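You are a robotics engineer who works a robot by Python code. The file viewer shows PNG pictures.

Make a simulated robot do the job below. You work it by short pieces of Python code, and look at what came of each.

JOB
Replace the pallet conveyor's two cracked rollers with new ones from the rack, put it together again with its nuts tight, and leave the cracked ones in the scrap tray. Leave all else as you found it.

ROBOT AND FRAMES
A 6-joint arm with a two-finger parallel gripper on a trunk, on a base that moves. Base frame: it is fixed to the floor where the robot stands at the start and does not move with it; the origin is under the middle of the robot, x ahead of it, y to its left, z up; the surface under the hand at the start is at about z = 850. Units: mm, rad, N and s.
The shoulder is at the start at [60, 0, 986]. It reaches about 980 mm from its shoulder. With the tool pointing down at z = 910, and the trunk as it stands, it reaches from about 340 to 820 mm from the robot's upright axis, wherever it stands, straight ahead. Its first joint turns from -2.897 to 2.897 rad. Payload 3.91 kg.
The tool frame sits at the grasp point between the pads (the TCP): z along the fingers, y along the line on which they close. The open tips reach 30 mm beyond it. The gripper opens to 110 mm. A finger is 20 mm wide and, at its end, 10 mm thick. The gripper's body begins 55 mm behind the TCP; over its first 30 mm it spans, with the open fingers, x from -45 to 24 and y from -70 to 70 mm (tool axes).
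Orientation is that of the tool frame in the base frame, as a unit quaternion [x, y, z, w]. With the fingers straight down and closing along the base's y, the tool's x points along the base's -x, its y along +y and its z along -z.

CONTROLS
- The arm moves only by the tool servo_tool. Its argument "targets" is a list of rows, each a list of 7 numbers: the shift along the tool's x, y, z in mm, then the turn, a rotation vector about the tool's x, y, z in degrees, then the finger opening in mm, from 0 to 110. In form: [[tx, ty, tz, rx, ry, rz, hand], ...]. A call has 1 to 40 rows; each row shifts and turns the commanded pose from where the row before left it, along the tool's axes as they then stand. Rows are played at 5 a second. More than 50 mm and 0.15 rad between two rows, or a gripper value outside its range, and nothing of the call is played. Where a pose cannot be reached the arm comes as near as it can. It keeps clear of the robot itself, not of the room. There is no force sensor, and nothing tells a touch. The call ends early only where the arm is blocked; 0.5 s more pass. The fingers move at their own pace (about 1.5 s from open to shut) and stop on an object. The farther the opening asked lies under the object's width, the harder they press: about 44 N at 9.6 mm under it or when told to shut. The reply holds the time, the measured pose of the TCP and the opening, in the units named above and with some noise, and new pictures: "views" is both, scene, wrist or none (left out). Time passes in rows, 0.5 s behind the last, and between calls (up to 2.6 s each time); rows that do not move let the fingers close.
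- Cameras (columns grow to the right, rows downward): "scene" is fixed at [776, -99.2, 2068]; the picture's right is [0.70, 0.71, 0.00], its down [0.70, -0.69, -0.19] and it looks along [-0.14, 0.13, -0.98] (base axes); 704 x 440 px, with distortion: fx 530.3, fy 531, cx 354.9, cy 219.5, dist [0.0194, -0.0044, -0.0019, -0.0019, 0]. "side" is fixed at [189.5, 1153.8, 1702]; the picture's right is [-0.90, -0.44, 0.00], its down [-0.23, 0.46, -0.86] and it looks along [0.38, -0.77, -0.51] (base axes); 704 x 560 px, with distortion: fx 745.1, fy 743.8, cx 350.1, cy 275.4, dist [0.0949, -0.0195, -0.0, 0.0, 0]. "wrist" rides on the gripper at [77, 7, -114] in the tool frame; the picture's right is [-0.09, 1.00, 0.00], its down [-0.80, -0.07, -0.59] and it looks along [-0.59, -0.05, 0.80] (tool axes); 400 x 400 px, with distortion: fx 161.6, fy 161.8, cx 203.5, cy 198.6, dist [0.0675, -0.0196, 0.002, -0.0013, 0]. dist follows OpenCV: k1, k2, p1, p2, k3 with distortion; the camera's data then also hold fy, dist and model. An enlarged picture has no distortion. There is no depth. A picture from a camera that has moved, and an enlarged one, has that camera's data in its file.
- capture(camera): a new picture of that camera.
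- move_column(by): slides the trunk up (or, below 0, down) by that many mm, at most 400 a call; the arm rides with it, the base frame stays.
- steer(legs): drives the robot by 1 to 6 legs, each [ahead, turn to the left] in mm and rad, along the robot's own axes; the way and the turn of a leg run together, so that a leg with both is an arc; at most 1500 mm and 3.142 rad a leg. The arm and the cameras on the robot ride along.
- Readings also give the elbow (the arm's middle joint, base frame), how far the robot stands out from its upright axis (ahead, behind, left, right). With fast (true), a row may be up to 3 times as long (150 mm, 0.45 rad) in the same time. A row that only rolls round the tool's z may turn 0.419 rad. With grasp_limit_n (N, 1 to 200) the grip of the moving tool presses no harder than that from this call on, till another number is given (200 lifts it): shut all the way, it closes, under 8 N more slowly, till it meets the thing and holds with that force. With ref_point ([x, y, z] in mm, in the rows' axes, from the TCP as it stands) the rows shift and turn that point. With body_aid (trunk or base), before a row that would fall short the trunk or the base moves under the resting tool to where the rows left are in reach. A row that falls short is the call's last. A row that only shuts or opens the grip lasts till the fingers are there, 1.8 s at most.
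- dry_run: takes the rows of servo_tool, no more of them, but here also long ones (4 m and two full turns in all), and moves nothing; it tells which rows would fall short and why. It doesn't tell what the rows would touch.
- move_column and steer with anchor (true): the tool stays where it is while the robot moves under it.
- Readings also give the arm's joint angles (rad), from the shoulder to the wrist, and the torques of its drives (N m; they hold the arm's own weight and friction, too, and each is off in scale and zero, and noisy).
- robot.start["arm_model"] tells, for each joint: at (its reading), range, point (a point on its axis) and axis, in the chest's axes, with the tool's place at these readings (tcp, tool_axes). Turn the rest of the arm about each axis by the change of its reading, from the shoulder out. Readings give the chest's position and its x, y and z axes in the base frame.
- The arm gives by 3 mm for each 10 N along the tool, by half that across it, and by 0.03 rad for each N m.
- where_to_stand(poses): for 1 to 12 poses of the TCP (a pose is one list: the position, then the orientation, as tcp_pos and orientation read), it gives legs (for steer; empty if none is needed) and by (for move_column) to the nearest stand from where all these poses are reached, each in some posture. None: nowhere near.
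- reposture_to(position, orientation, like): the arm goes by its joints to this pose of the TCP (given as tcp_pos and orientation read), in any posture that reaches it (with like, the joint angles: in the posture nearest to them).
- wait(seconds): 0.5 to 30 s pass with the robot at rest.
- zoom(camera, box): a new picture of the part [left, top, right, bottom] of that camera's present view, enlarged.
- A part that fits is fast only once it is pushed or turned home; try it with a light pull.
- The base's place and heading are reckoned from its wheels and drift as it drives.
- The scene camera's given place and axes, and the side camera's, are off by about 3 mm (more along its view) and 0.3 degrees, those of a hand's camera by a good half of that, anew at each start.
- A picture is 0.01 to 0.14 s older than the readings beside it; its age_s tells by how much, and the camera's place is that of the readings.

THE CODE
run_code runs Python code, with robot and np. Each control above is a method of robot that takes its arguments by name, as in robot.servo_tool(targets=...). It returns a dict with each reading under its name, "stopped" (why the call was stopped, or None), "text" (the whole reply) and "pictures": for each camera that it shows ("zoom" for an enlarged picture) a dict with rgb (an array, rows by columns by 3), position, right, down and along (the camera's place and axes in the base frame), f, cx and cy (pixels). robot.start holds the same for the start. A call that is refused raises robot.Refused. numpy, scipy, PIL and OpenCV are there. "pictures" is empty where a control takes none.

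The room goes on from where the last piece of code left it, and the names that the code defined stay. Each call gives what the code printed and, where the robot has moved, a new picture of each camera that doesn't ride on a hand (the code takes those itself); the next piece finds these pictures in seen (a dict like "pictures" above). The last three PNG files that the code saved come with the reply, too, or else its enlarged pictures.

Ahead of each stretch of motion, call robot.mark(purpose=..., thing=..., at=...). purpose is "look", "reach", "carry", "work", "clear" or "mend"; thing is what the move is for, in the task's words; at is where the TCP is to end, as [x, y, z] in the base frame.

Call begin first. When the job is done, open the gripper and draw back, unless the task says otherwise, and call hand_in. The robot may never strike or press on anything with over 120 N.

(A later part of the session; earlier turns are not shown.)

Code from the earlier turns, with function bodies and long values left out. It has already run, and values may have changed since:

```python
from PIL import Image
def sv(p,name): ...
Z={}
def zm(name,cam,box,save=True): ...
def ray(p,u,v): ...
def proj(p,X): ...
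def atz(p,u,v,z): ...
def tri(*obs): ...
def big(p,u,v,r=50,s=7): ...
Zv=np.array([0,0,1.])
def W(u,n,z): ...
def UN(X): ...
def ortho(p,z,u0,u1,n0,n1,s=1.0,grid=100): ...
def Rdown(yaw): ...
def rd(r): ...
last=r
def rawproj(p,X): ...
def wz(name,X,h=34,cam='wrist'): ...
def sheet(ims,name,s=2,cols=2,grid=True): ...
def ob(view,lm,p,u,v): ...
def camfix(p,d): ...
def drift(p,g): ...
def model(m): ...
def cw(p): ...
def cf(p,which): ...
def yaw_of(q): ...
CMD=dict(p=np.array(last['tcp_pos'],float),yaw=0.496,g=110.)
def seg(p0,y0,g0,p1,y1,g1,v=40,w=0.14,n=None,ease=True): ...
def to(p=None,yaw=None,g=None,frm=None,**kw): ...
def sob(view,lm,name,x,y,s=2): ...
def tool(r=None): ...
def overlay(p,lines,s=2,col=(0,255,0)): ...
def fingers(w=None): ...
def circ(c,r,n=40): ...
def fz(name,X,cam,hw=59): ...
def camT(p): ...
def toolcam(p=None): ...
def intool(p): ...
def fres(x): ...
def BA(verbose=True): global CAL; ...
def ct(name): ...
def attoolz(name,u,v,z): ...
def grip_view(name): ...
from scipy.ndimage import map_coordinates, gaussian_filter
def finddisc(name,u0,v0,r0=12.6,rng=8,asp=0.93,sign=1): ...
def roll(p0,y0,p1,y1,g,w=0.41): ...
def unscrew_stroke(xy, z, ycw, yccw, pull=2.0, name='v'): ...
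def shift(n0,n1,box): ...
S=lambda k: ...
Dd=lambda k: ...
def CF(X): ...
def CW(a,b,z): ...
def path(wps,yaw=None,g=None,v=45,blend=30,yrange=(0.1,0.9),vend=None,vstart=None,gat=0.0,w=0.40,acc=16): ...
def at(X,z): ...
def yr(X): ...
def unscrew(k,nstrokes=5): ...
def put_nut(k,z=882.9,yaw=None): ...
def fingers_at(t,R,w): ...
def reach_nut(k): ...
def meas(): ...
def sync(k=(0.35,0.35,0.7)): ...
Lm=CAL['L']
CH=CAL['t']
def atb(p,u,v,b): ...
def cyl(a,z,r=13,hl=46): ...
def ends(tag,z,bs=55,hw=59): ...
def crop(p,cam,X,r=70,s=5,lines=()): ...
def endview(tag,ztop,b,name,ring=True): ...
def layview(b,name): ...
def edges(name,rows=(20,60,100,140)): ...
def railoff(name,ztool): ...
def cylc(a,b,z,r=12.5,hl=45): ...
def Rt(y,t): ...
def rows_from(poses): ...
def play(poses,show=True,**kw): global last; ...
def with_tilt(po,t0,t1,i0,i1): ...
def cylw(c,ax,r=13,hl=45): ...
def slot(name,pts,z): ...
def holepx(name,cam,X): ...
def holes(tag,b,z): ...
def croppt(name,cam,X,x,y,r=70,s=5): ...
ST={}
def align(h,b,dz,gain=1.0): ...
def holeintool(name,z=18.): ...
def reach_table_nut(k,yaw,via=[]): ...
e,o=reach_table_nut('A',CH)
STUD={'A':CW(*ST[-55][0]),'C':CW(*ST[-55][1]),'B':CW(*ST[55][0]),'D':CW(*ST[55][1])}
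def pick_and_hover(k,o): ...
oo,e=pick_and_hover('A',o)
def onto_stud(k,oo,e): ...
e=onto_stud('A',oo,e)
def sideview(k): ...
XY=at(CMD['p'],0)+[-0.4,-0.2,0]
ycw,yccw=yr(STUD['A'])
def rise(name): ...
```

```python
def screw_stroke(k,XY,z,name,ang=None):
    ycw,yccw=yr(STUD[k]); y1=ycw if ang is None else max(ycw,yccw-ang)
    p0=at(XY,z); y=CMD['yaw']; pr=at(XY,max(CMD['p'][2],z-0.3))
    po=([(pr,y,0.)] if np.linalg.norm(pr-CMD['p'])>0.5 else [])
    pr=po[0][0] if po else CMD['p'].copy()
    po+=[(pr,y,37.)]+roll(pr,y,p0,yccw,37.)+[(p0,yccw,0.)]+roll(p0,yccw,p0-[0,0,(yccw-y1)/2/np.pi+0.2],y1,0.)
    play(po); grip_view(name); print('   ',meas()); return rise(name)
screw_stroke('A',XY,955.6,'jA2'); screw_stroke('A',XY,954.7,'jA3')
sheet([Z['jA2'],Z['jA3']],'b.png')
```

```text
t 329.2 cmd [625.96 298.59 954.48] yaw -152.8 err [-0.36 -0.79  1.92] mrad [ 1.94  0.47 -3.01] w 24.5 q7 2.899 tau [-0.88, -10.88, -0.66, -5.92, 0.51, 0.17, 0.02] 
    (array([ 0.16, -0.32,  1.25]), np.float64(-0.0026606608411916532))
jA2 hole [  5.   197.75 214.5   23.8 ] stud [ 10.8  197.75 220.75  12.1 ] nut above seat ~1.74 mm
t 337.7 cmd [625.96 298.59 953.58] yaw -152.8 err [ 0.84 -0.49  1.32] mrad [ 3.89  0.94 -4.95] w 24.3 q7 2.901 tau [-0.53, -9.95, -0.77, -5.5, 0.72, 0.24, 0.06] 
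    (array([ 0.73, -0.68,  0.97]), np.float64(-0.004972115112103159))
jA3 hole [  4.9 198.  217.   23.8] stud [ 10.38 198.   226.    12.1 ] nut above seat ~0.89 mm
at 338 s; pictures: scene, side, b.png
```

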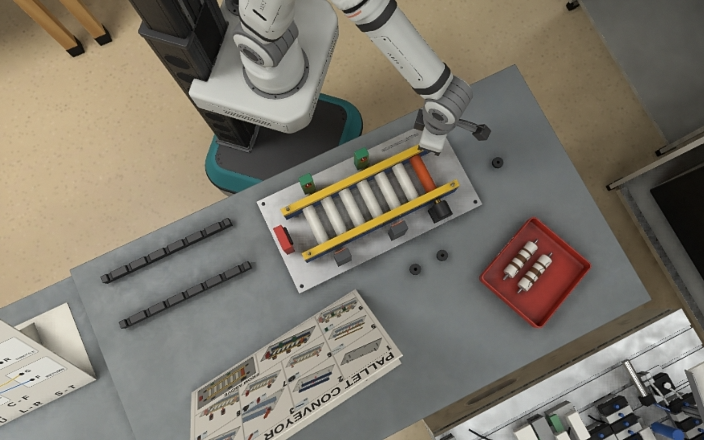

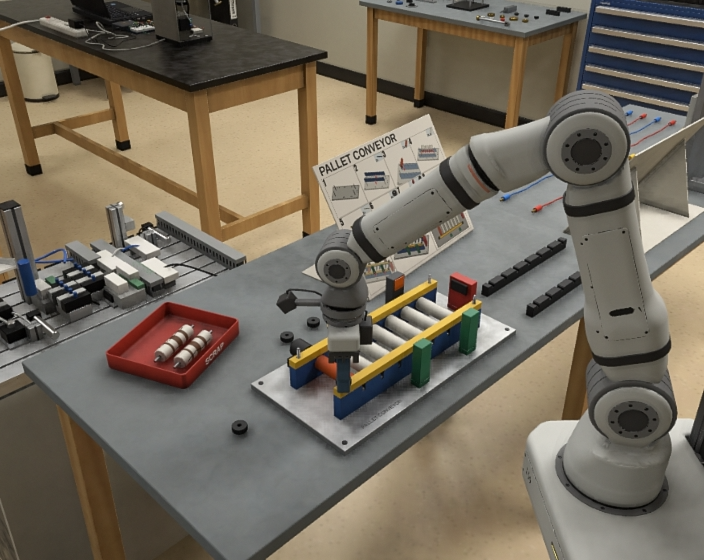

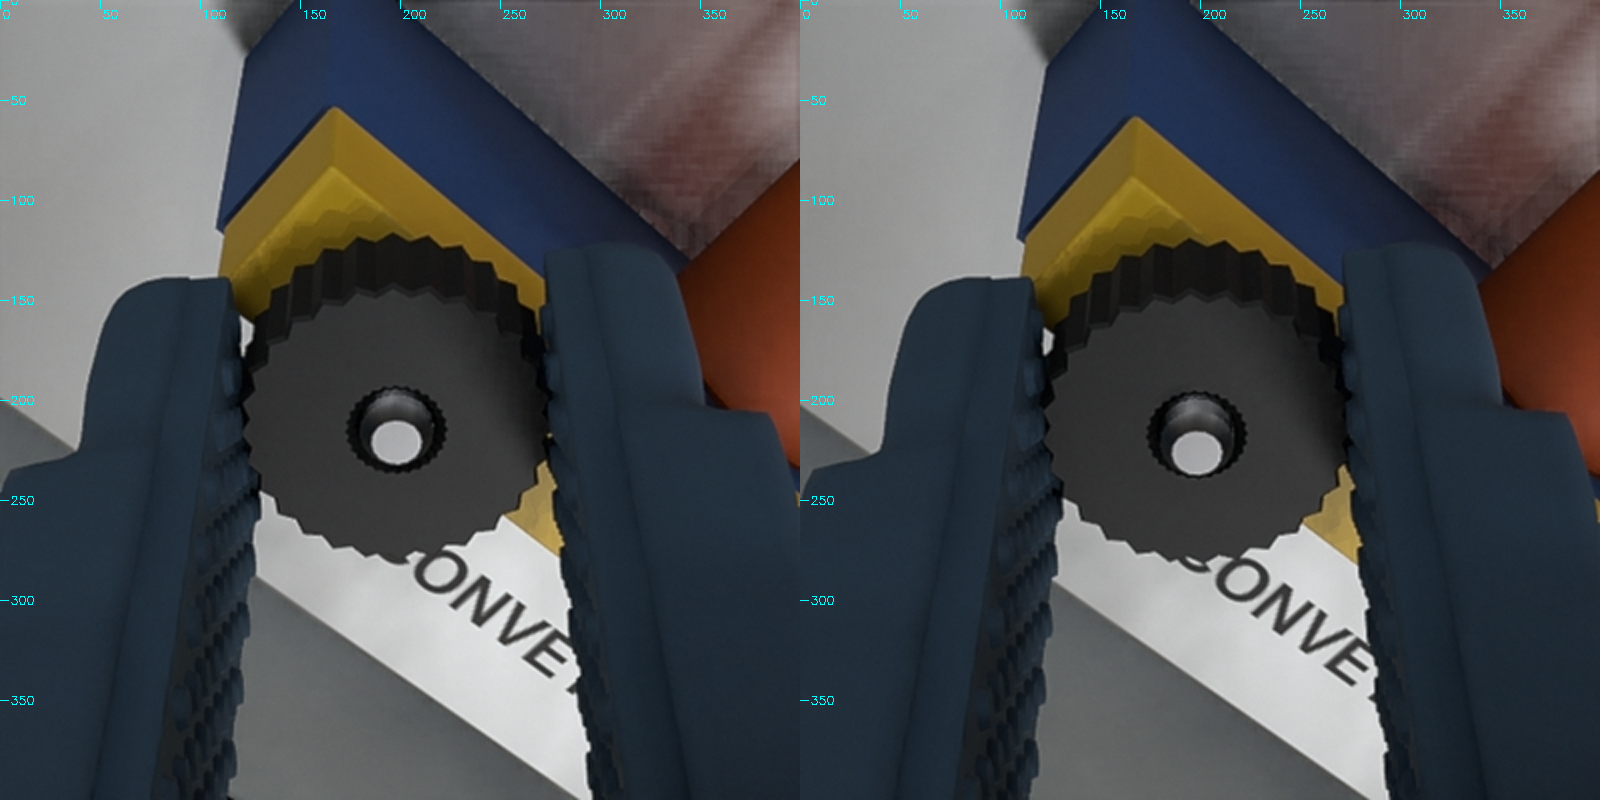

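```python
screw_stroke('A',XY,953.6,'jA4',ang=np.radians(200))
ycw=yr(STUD['A'])[0]; i=0; names=['jA4']
while CMD['yaw']>ycw+0.01:
    y1=max(ycw,CMD['yaw']-np.radians(33.2)); play(roll(CMD['p'],CMD['yaw'],CMD['p']-[0,0,0.09],y1,0.)); m=meas(); print('   ',m)
    i+=1; grip_view('jA4_%d'%i); rise('jA4_%d'%i); names.append('jA4_%d'%i)
    if abs(last['joint torques'][-1])>0.3 or m[1]>0.012: break
sheet([Z[n] for n in names],'b.png',s=1,cols=3)
```

```text
t 344.8 cmd [625.96 298.59 952.84] yaw -20.4 err [0.84 0.71 0.56] mrad [0.  0.  0.8] w 24.4 q7 0.585 tau [1.86, -10.91, -0.65, -7.06, -0.31, -0.35, 0.03] 
    (array([0.31, 0.39, 0.17]), np.float64(0.0010181116324523565))
jA4 hole [  3.64 198.   222.25  23.8 ] stud [  8.88 198.25 232.    12.1 ] nut above seat ~0.66 mm
t 345.8 cmd [625.96 298.59 952.75] yaw -53.6 err [0.94 0.91 0.55] mrad [ 0.    0.   -0.04] w 24.4 q7 1.166 tau [1.78, -11.1, -0.74, -7.18, -0.28, -0.34, 0.0] 
    (array([ 0.56,  1.03, -0.06]), np.float64(0.0004671396773201497))
jA4_1 hole [  3.66 198.   222.75  24.3 ] stud [  9.4  198.25 232.25  12.1 ] nut above seat ~0.74 mm
t 346.7 cmd [625.96 298.59 952.66] yaw -86.8 err [1.14 1.01 0.54] mrad [-1.45  1.37  1.42] w 24.4 q7 1.745 tau [0.73, -10.97, -0.7, -6.85, 0.24, -0.13, 0.05] 
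    (array([ 0.05,  0.72, -0.17]), np.float64(0.0023677072718628622))
jA4_2 hole [  3.23 198.25 222.75  24.3 ] stud [  8.38 198.25 232.75  12.1 ] nut above seat ~0.58 mm
t 347.8 cmd [625.96 298.59 952.57] yaw -120.0 err [1.34 0.91 0.53] mrad [-1.73 -1.   -2.  ] w 24.4 q7 2.33 tau [0.31, -11.31, -0.89, -6.57, 0.12, -0.17, 0.02] 
    (array([ 0.44,  1.29, -0.33]), np.float64(-0.0018650904331780627))
jA4_3 hole [  3.84 198.25 222.5   24.3 ] stud [ 10.97 198.25 233.    12.1 ] nut above seat ~0.43 mm
t 348.7 cmd [625.96 298.59 952.48] yaw -152.8 err [-0.16 -0.69  0.22] mrad [0.   0.   2.82] w 24.4 q7 2.894 tau [1.14, -10.65, -0.81, -5.95, -0.11, 0.37, -0.01] 
    (array([0.53, 0.08, 0.09]), np.float64(0.002929987842014814))
jA4_4 hole [  3.69 198.   222.5   24.8 ] stud [ 10.5  198.25 233.25  12.1 ] nut above seat ~0.35 mm
at 349 s; pictures: scene, side, b.png
```

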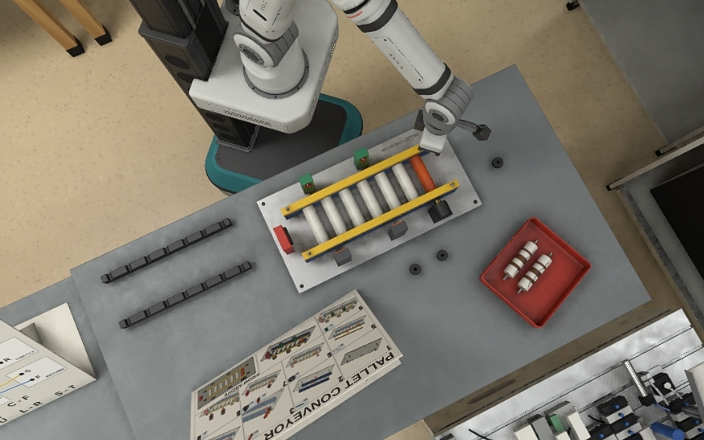

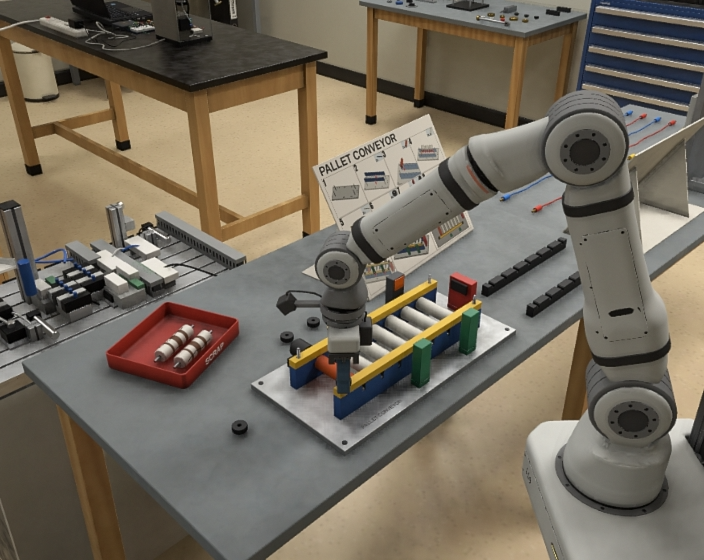

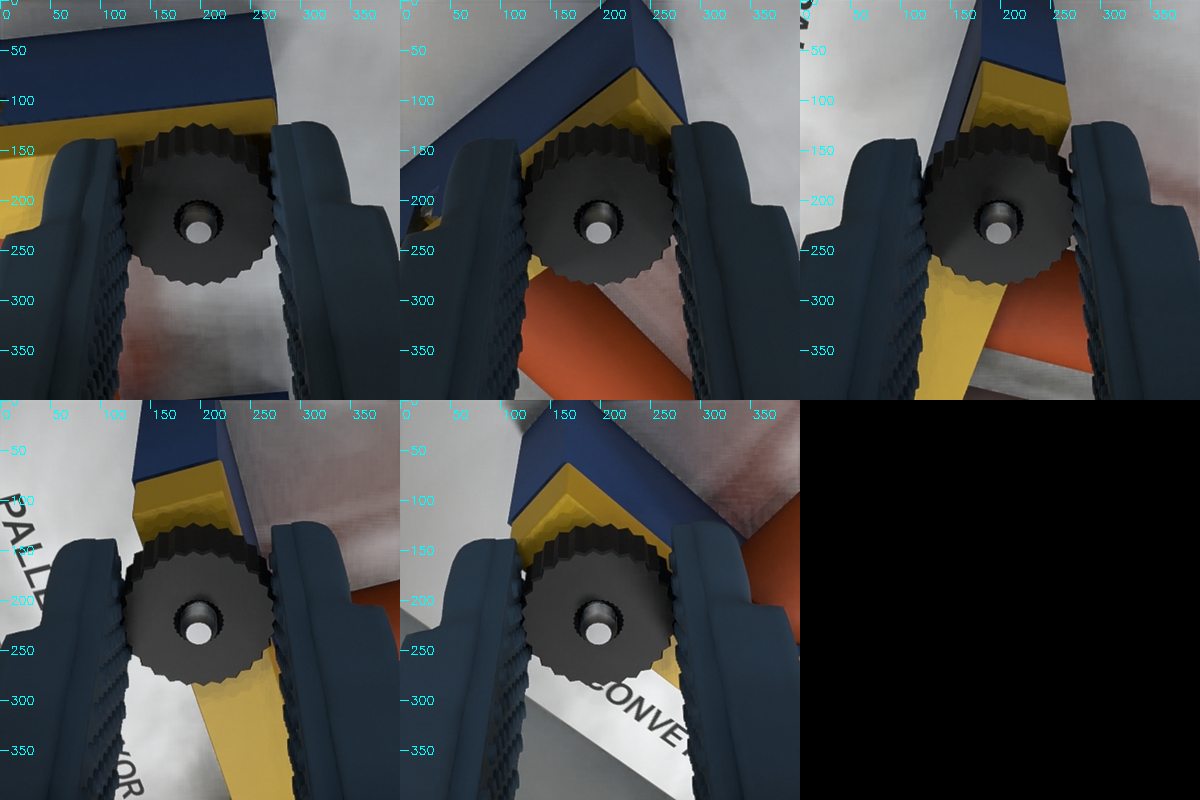

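```python
screw_stroke('A',XY,953.2,'jA5',ang=np.radians(90))
i=0; names=['jA5']
while CMD['yaw']>ycw+0.01:
    y1=max(ycw,CMD['yaw']-np.radians(24)); play(roll(CMD['p'],CMD['yaw'],CMD['p']-[0,0,0.05],y1,0.)); m=meas(); print('   ',m)
    i+=1; grip_view('jA5_%d'%i); rise('jA5_%d'%i); names.append('jA5_%d'%i)
    if abs(last['joint torques'][-1])>0.2 or m[1]>0.010 or i>=5: break
sheet([Z[n] for n in names],'b.png',s=1,cols=3)
```

```text
t 354.9 cmd [625.96 298.59 952.75] yaw 89.6 err [ 0.54  0.81 -1.15] mrad [-4.26 -4.23 -0.8 ] w 24.5 q7 -1.323 tau [1.07, -11.04, -0.89, -5.52, -0.15, 0.33, 0.03] 
    (array([ 0.83,  0.46, -0.92]), np.float64(0.00013006170333174083))
jA5 hole [  2.28 197.5  217.    24.8 ] stud [  5.78 197.5  228.5   12.1 ] nut above seat ~0.12 mm
t 355.8 cmd [625.96 298.59 952.7 ] yaw 65.6 err [ 0.74  0.61 -1.2 ] mrad [-0.6  -2.77  1.81] w 24.5 q7 -0.913 tau [1.47, -11.83, -0.97, -6.16, -0.06, 0.3, 0.25] 
    (array([ 1.04,  0.56, -1.3 ]), np.float64(0.001689108772955361))
jA5_1 hole [  2.37 197.5  217.    24.8 ] stud [  8.02 197.5  229.    12.1 ] nut above seat ~-0.03 mm
at 356 s; pictures: scene, side, b.png
```

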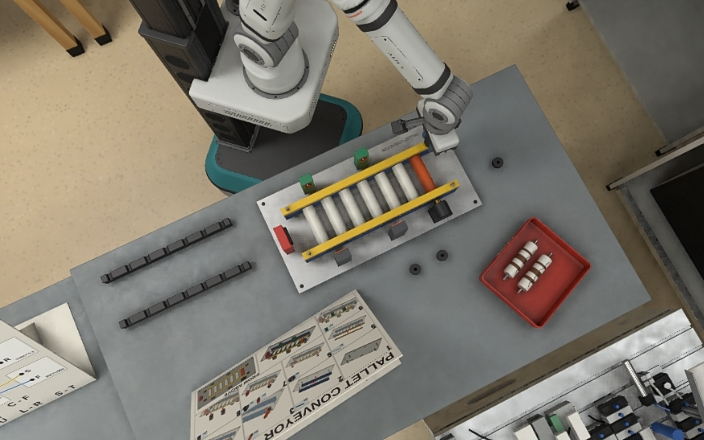

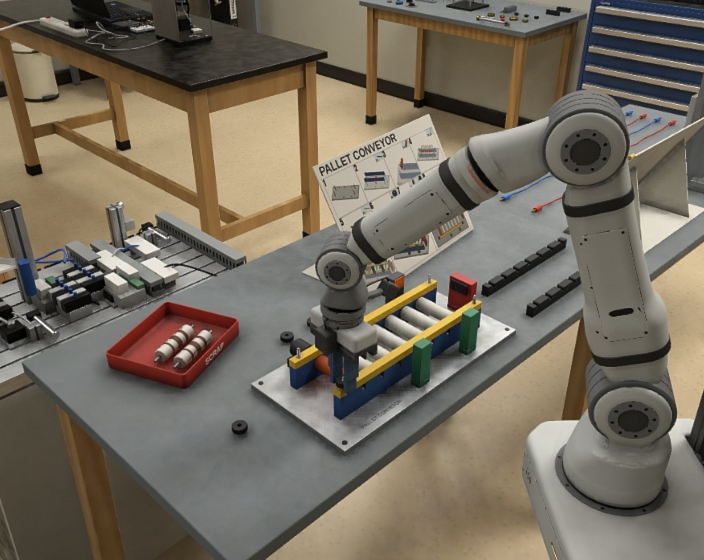

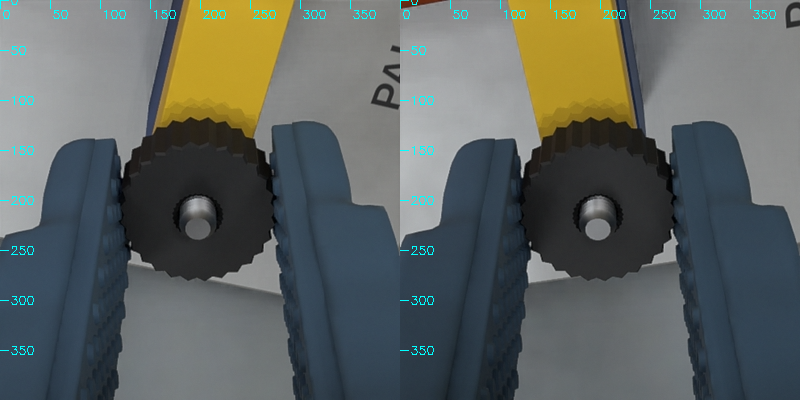

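```python
def phase(name,nt=None):
    h=finddisc(name,198,214,r0=24.3,rng=10,sign=-1,asp=0.97); c=attoolz(name,h[1],h[2],18.)
    g=np.asarray(Z[name]['rgb']).astype(float).mean(2); t=np.radians(np.linspace(125,235,221)); prof=0
    for r in np.linspace(12.2,13.0,5):
        q=proj(ct(name),c+np.c_[r*np.cos(t),r*np.sin(t),0*t]); prof=prof+map_coordinates(g,[q[:,1],q[:,0]],order=1)
    prof=(prof-gaussian_filter(prof,14))*np.hanning(len(t))
    if nt is None: nt=max(range(20,40),key=lambda n:abs((prof*np.exp(-1j*n*t)).sum()))
    return nt,np.degrees(np.angle((prof*np.exp(-1j*nt*(t-np.pi))).sum()))/nt
print([phase(n) for n in('jA4','jA4_2','jA4_4','jA5','jA5_1')])
names=['jA5_1']
for i in range(2,6):
    play(to(None,CMD['yaw']-np.radians(9),n=1)); m=meas(); n='jA5_%d'%i; grip_view(n); names.append(n); ph=phase(n); print('   ',m,ph)
    if abs(ph[1]-phase('jA5',ph[0])[1])>2.5 or abs(last['joint torques'][-1])>1.0: break
sheet([Z[n] for n in names],'b.png',s=1,cols=3)
```

```text
[(27, np.float64(5.668926670267079)), (20, np.float64(-4.081811637619596)), (20, np.float64(0.6826244549797867)), (27, np.float64(-6.005629016555475)), (27, np.float64(-5.82933311533099))]
t 356.4 cmd [625.96 298.59 952.7 ] yaw 56.6 err [ 0.84  0.61 -1.2 ] mrad [-0.81 -2.71  5.47] w 24.5 q7 -0.759 tau [1.36, -12.38, -0.52, -6.28, -0.3, 0.5, 0.19] 
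    (array([ 0.57, -0.07, -1.18]), np.float64(0.00519693967542012)) (27, np.float64(-6.380387639045724))
t 357.1 cmd [625.96 298.59 952.7 ] yaw 47.6 err [ 0.94  0.51 -1.2 ] mrad [-2.05 -5.27  5.97] w 24.5 q7 -0.604 tau [1.46, -11.04, -0.93, -5.16, -0.09, 0.37, 0.21] 
    (array([ 0.95,  0.19, -1.17]), np.float64(0.006358253633964583)) (27, np.float64(-6.258050815292088))
t 357.6 cmd [625.96 298.59 952.7 ] yaw 38.6 err [ 1.04  0.41 -1.2 ] mrad [-1.79 -6.98 14.13] w 24.5 q7 -0.452 tau [1.48, -11.32, -0.6, -5.32, -0.14, 0.29, 0.37] 
    (array([ 0.29,  0.21, -1.09]), np.float64(0.013498047455084095)) (27, np.float64(-6.146601033763317))
t 358.2 cmd [625.96 298.59 952.7 ] yaw 29.6 err [-0.36  0.01  0.1 ] mrad [-2.34 -6.82 18.17] w 24.6 q7 -0.302 tau [1.89, -11.32, -0.7, -5.86, 0.31, 0.28, 0.49] 
    (array([-0.48, -0.23,  0.19]), np.float64(0.018010873235715374)) (27, np.float64(-4.193604570313488))
at 358 s; pictures: scene, side, b.png
```

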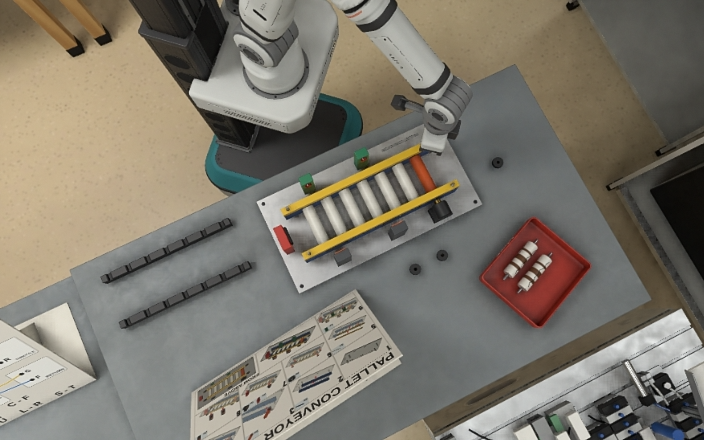

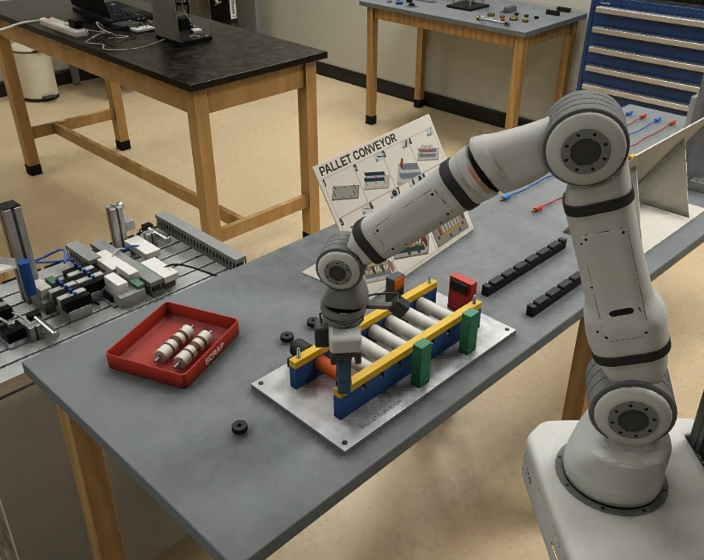

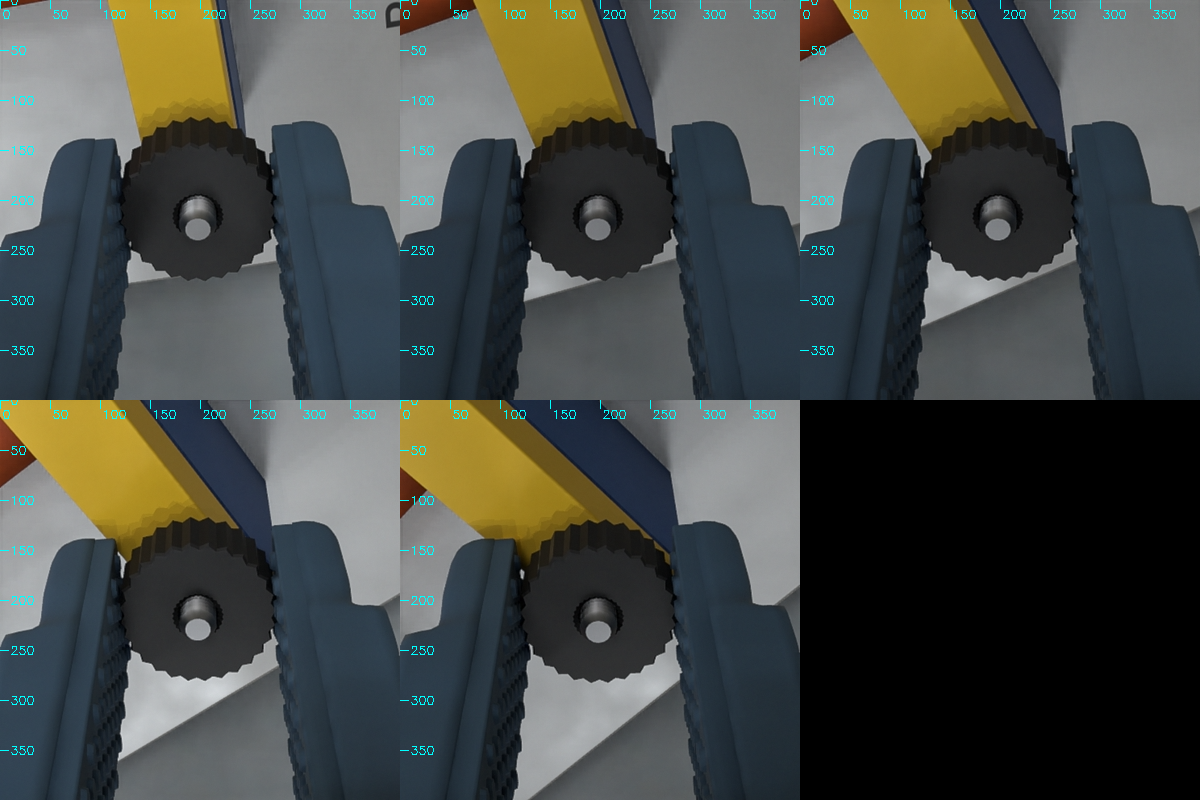

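```python
names=['jA5_5']
for i in range(6,8):
    play(to(None,CMD['yaw']-np.radians(5),n=1)); m=meas(); n='jA5_%d'%i; grip_view(n); names.append(n); ph=phase(n,28); print('   ',m,ph)
print([phase('jA5_%d'%i,28)[1] for i in range(1,8)])
sheet([np.asarray(Z[n]['rgb'])[100:300,100:300] for n in ['jA5_4']+names],'b.png',s=4,cols=2)
```

```text
t 358.8 cmd [625.96 298.59 952.7 ] yaw 24.6 err [-0.06 -0.49 -1.  ] mrad [-1.1  -4.33 10.86] w 24.6 q7 -0.208 tau [0.24, -10.63, -1.08, -6.95, 0.18, -0.08, 0.44] 
    (array([-0.68, -0.24, -1.18]), np.float64(0.0109886420160199)) (28, np.float64(1.5351426555668906))
t 359.3 cmd [625.96 298.59 952.7 ] yaw 19.6 err [ 0.04 -0.49 -1.1 ] mrad [-1.29 -4.28 14.57] w 24.5 q7 -0.12 tau [0.7, -10.5, -0.59, -6.81, 0.39, -0.01, 0.18] 
    (array([-0.21, -0.44, -0.49]), np.float64(0.01291438923907351)) (28, np.float64(6.209166148867165))
[np.float64(-5.780120418571133), np.float64(-6.36671106683071), np.float64(-6.059652893569513), np.float64(-5.9045987346641216), np.float64(-3.987770328896537), np.float64(1.5351426555668906), np.float64(6.209166148867165)]
at 359 s; pictures: scene, side, b.png
```

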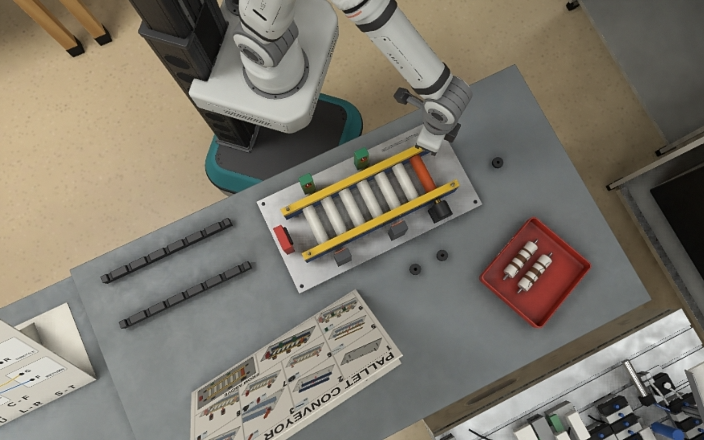

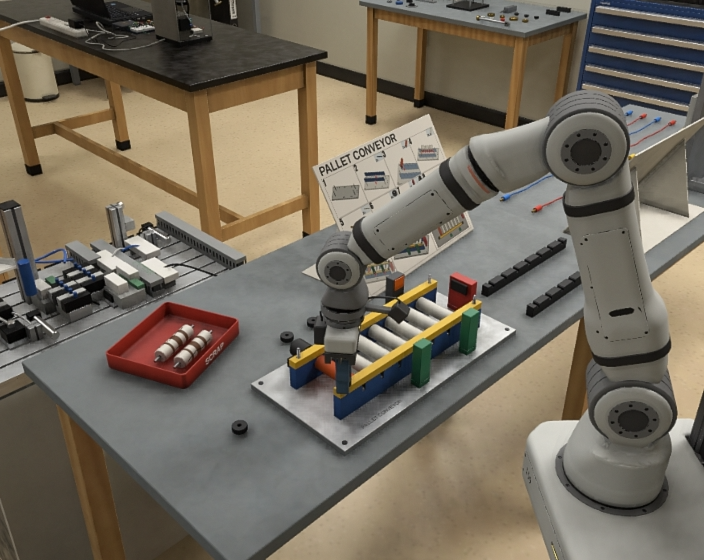

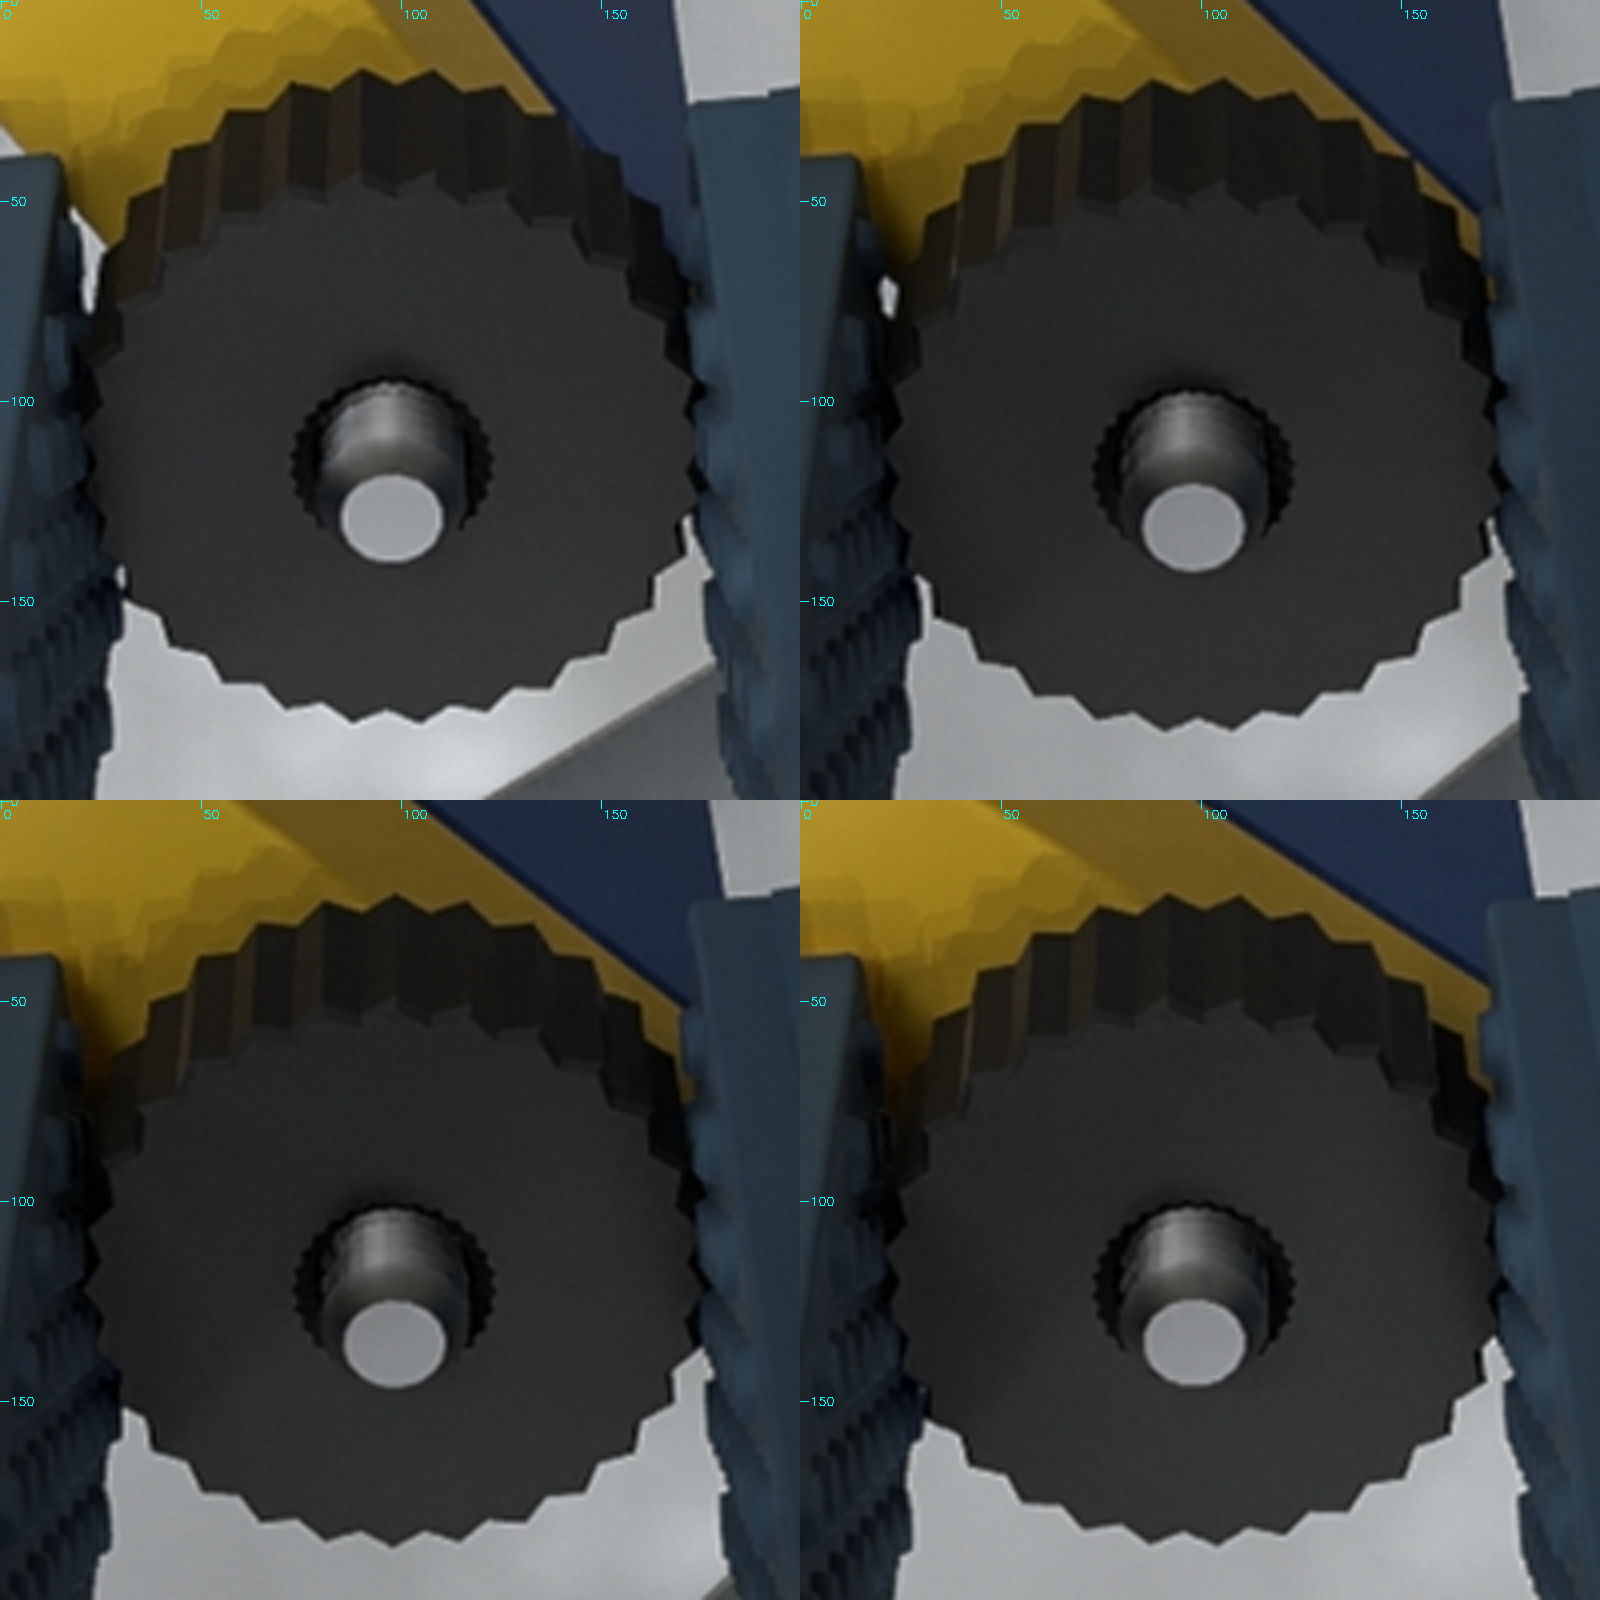

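```python
def letgo():
    robot.mark(purpose='clear',thing='nut',at=at(CMD['p'],1000).tolist())
    play([(CMD['p'].copy(),CMD['yaw'],38.)])
letgo(); grip_view('eA'); rise('eA')
e,o=reach_table_nut('B',CH)
assert np.hypot(o[0],o[1])<4
oo,e=pick_and_hover('B',o)
sheet([Z['eA'],Z['tB'],Z['gB'],Z['hB']],'b.png',s=1,cols=4); Image.fromarray(sideview('A')).save('a.png')
```

```text
t 360.1 cmd [625.96 298.59 952.7 ] yaw 19.6 err [ 0.14 -0.39 -1.3 ] mrad [-1.29 -4.28  0.43] w 37.5 q7 -0.11 tau [0.58, -11.52, -0.93, -6.67, 0.08, -0.07, 0.08] 
eA hole [  2.77 197.75 224.    24.8 ] stud [  8.67 197.75 235.75  12.1 ] nut above seat ~0.05 mm
t 363.4 cmd [765.  398.7 882.6] yaw 71.0 err [-0.5  0.1  0. ] mrad [ 2.79 -0.47  1.45] w 40.0 q7 -0.895 tau [0.66, -19.73, -0.81, -6.66, 0.03, -0.17, 0.0] 
[-0.79  0.24  0.08]
[  3.5  190.25 214.25  23.8 ] [ 0.   -1.2  18.66]
t 364.2 cmd [766.14 398.31 882.6 ] yaw 71.0 err [-1.44  0.59 -0.3 ] mrad [1.63 1.16 1.45] w 24.3 q7 -0.895 tau [0.47, -19.51, -0.57, -6.65, 0.03, -0.08, 0.03] 
nut in hand [  3.66 197.75 213.75  23.8 ] [ 0.11  0.03 18.44]
t 368.0 cmd [ 729.85  262.26 1006.  ] yaw 173.1 err [-0.15  1.04 -0.5 ] mrad [ 1.88 -2.12  2.25] w 24.3 q7 -2.908 tau [0.36, -15.26, -0.82, -7.45, -0.02, -0.01, 0.04] 
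[-0.23  0.84 -1.08]
at 368 s; pictures: scene, side, b.png, a.png
```

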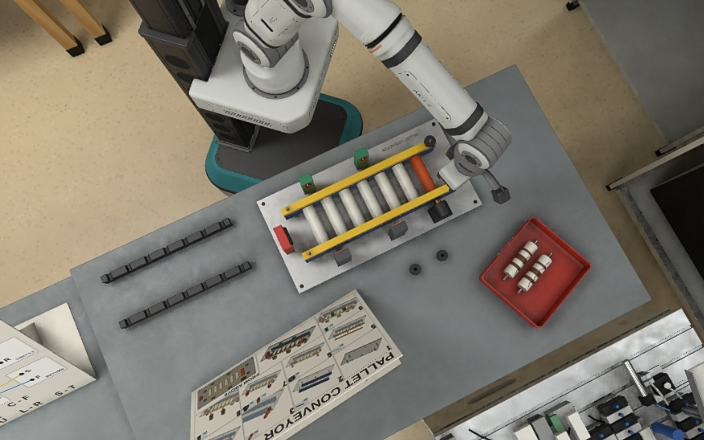

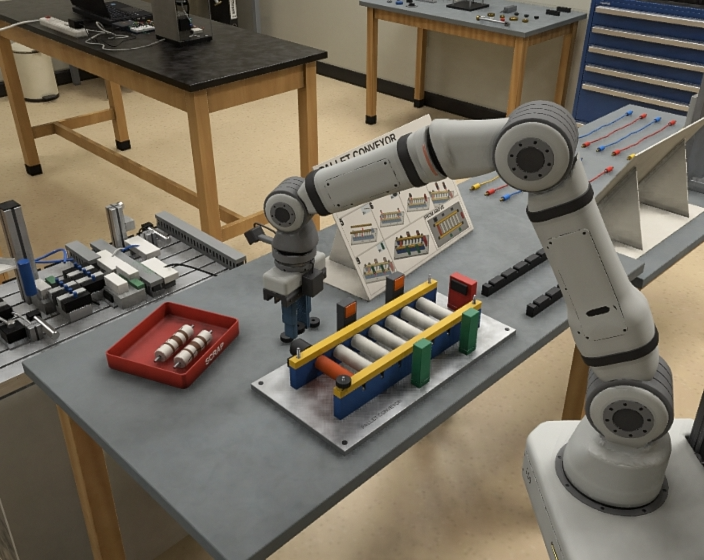

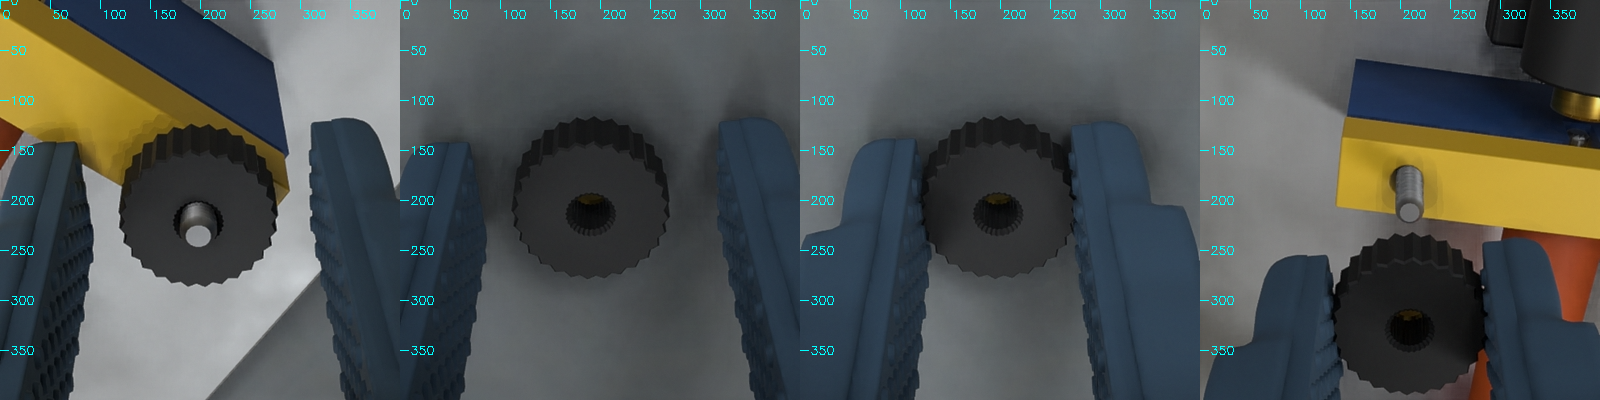

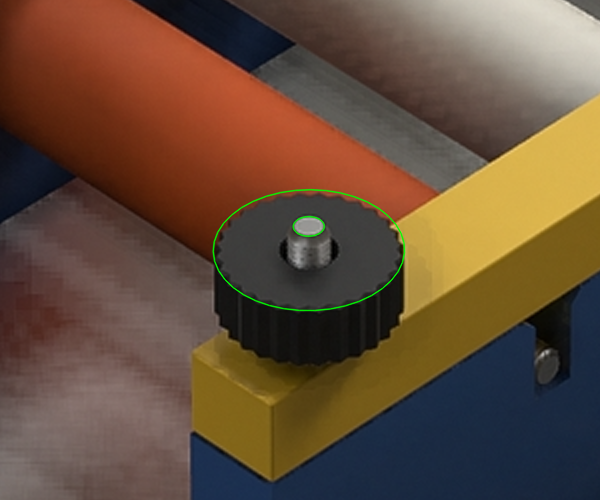

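```python
def run_down(k,oo,e):
    e=onto_stud(k,oo,e)
    assert e[2]<2.5, 'nut did not go on'
    robot.mark(purpose='work',thing='nut',at=at(STUD[k],953).tolist())
    XY=at(CMD['p'],0)+0.5*(at((STUD[k]+Lm[k])/2-CMD['p']-e*0.6,0)); dz=oo[2]-18.2-0.5*e[2]
    ycw,yccw=yr(STUD[k])
    play(to(at(XY,955.7+dz),v=5)+roll(at(XY,955.7+dz),CMD['yaw'],at(XY,954.9+dz),ycw,0.)); print('   ',meas()); grip_view('j%s1'%k); h,s=rise('j%s1'%k)
    return XY,dz
XY,dz=run_down('B',oo,e); print(XY,dz)
sheet([Z['iB'],Z['jB1']],'b.png'); Image.fromarray(sideview('B')).save('a.png')
```

```text
stud [  5.98 209.14 212.04   9.3 ] [-0.23  0.13 66.25]
t 369.6 cmd [729.5 262.2 967. ] yaw 173.1 err [ 0.4 -0.1 -0.6] mrad [ 1.76 -4.11  0.25] w 24.3 q7 -2.906 tau [0.53, -15.35, -0.55, -7.11, 0.06, -0.25, 0.02] 
[ 0.48  0.27 -0.53]
t 373.8 cmd [729.53 262.15 955.41] yaw -159.2 err [0.67 1.85 0.59] mrad [ 0.36 -1.97  1.34] w 24.3 q7 2.897 tau [0.69, -13.0, -0.7, -5.62, 0.12, -0.34, 0.09] 
    (array([0.67, 1.05, 0.57]), np.float64(0.0012881737957168848))
jB1 hole [  4.56 198.   213.25  23.8 ] stud [ 10.25 197.75 216.75  12.1 ] nut above seat ~2.58 mm
[729.53 262.15   0.  ] 0.5069876042144053
at 374 s; pictures: scene, side, b.png, a.png
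```

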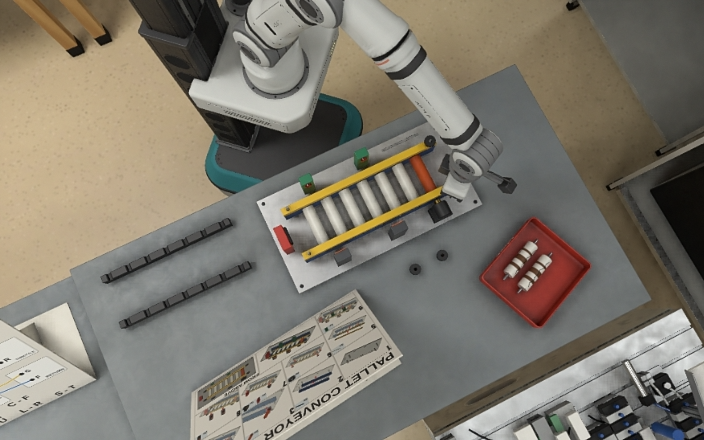

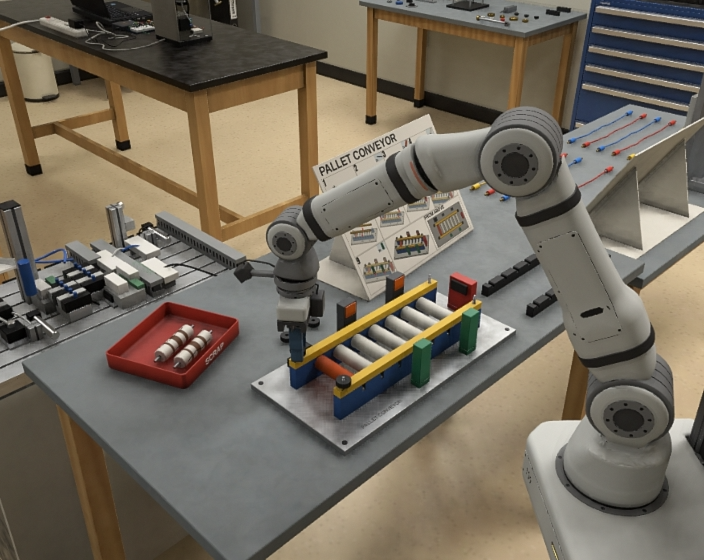

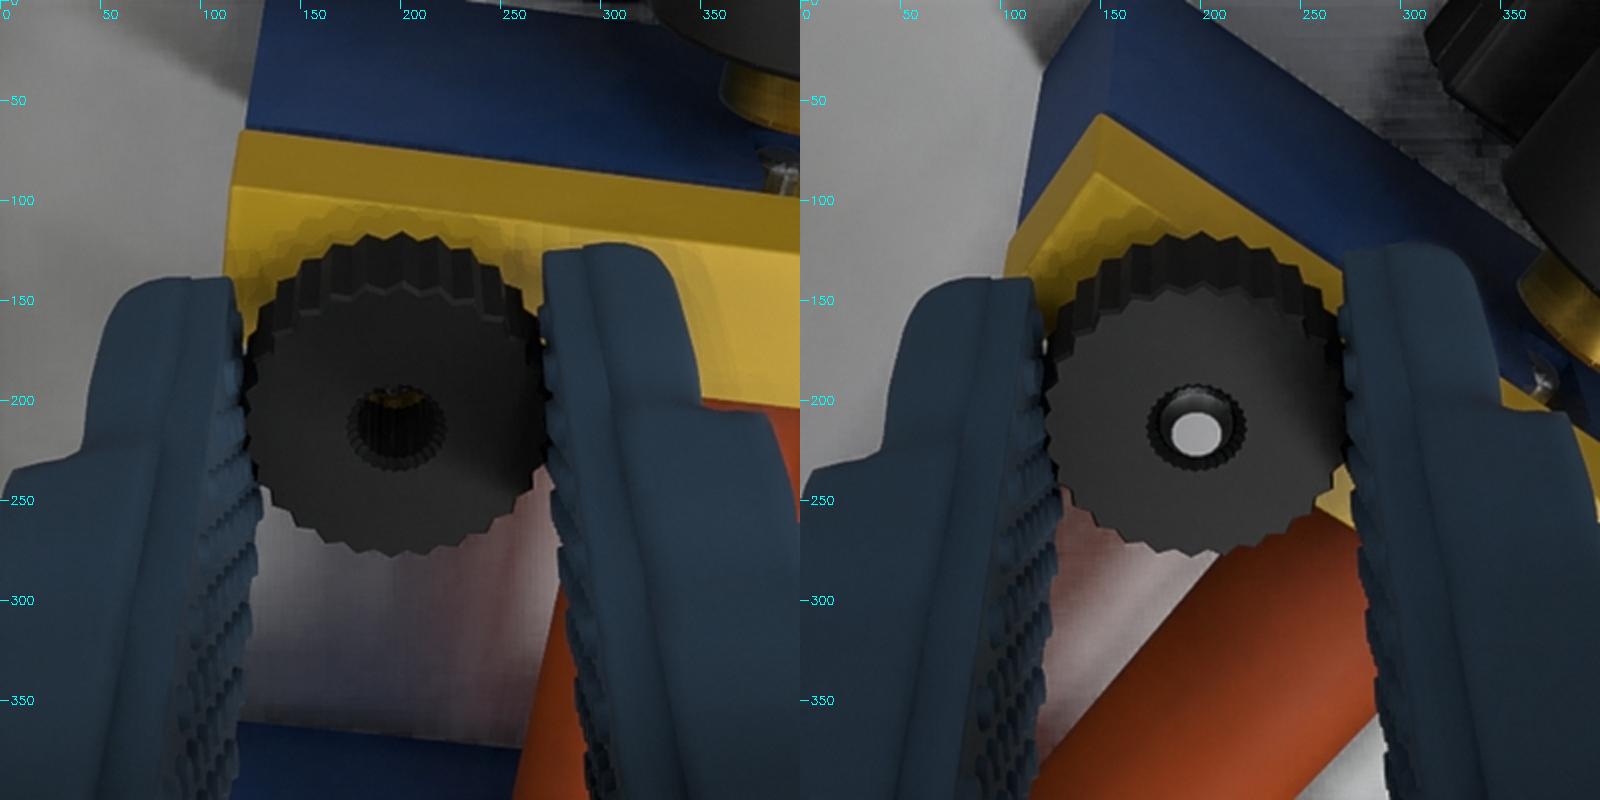

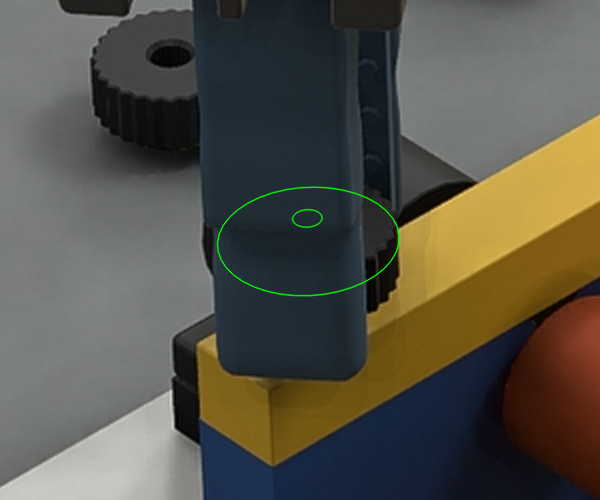

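```python
def finish(k,XY,zo=0.):
    for i,z in((2,956.1),(3,955.2),(4,954.3)): screw_stroke(k,XY,z+zo,'j%s%d'%(k,i))
    screw_stroke(k,XY,953.5+zo,'j%s5'%k,ang=np.radians(148))
    ph=phase('j%s5'%k,28)[1]; names=['j%s5'%k]; peak=meas()[1]
    for i in range(1,9):
        play(to(None,CMD['yaw']-np.radians(6),n=1)); m=meas(); n='j%s5_%d'%(k,i); grip_view(n); names.append(n)
        p2=phase(n,28)[1]; sl=(p2-ph+3)%(360/28)-3; ph=p2; peak=max(peak,m[1]); print('    lag mrad %.1f slip deg %.1f'%(m[1]*1e3,sl))
        if sl>4.5 and peak>0.008: break
    rise(n); sheet([np.asarray(Z[n]['rgb'])[100:300,100:300] for n in names],'b.png',s=2,cols=4)
finish('B',XY+[-0.2,-0.4,0],0.3)
```

```text
t 382.4 cmd [729.33 261.75 955.28] yaw -159.2 err [-0.03  1.15 -1.78] mrad [ 0.    0.   -0.98] w 24.3 q7 2.899 tau [0.54, -15.64, -0.9, -7.1, -0.05, -0.41, -0.05] 
    (array([-0.04,  1.07, -1.18]), np.float64(-0.00027566358101149824))
jB2 hole [  4.77 197.5  215.5   23.8 ] stud [ 10.08 197.5  222.    12.1 ] nut above seat ~1.66 mm
t 391.1 cmd [729.33 261.75 954.38] yaw -159.2 err [ 0.57  1.25 -1.08] mrad [-1.25 -4.3   1.34] w 24.8 q7 2.896 tau [1.14, -15.35, -0.79, -5.84, -0.34, 0.21, 0.02] 
    (array([ 0.58,  1.33, -1.16]), np.float64(0.0012928920301669145))
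jB3 hole [  4.88 197.75 219.    23.8 ] stud [ 10.04 197.75 228.    12.1 ] nut above seat ~0.89 mm
t 399.7 cmd [729.33 261.75 953.48] yaw -159.2 err [-0.03 -0.25 -2.18] mrad [-1.25 -4.3   1.34] w 24.3 q7 2.894 tau [1.76, -14.81, -0.82, -5.48, -0.17, 0.29, 0.12] 
    (array([ 0.04,  0.21, -1.75]), np.float64(0.0006636144256595422))
jB4 hole [  3.42 197.5  218.25  24.8 ] stud [  9.43 197.75 229.    12.1 ] nut above seat ~0.35 mm
t 406.5 cmd [729.33 261.75 953.19] yaw 25.1 err [ 0.37  0.35 -2.09] mrad [-2.6  -6.72 13.49] w 24.4 q7 -0.333 tau [2.0, -13.75, -0.72, -5.93, -0.34, 0.0, 0.43] 
    (array([ 0.51,  0.41, -2.51]), np.float64(0.013485074076662995))
jB5 hole [  2.38 197.75 224.    24.8 ] stud [  8.56 197.75 236.5   12.1 ] nut above seat ~-0.18 mm
t 407.0 cmd [729.33 261.75 953.19] yaw 19.1 err [ 0.37  0.35 -2.09] mrad [ 1.   -5.91 18.22] w 24.4 q7 -0.234 tau [1.06, -14.06, -0.89, -5.22, 0.17, 0.66, 0.42] 
    lag mrad 18.8 slip deg 1.4
t 407.5 cmd [729.33 261.75 953.19] yaw 13.1 err [ 0.47  0.35 -2.09] mrad [ 0.91 -7.95 18.01] w 24.3 q7 -0.129 tau [0.84, -15.43, -0.61, -5.52, 0.23, 0.47, 0.33] 
    lag mrad 18.6 slip deg 0.9
t 408.0 cmd [729.33 261.75 953.19] yaw 7.1 err [ 0.57  0.35 -2.09] mrad [-1.62 -6.11 18.05] w 24.3 q7 -0.023 tau [1.08, -16.13, -0.67, -5.67, 0.39, 0.48, 0.34] 
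    lag mrad 17.5 slip deg 0.1
t 408.5 cmd [729.33 261.75 953.19] yaw 1.1 err [ 0.27  0.55 -1.89] mrad [ 0.06 -6.   14.72] w 24.4 q7 0.086 tau [0.76, -15.37, -0.83, -6.16, 0.42, 0.07, 0.39] 
    lag mrad 14.2 slip deg 5.2
jB5_4 hole [  1.28 199.   225.    24.8 ] stud [  5.05 195.75 220.25  12.6 ] nut above seat ~5.12 mm
at 408 s; pictures: scene, side, b.png
```

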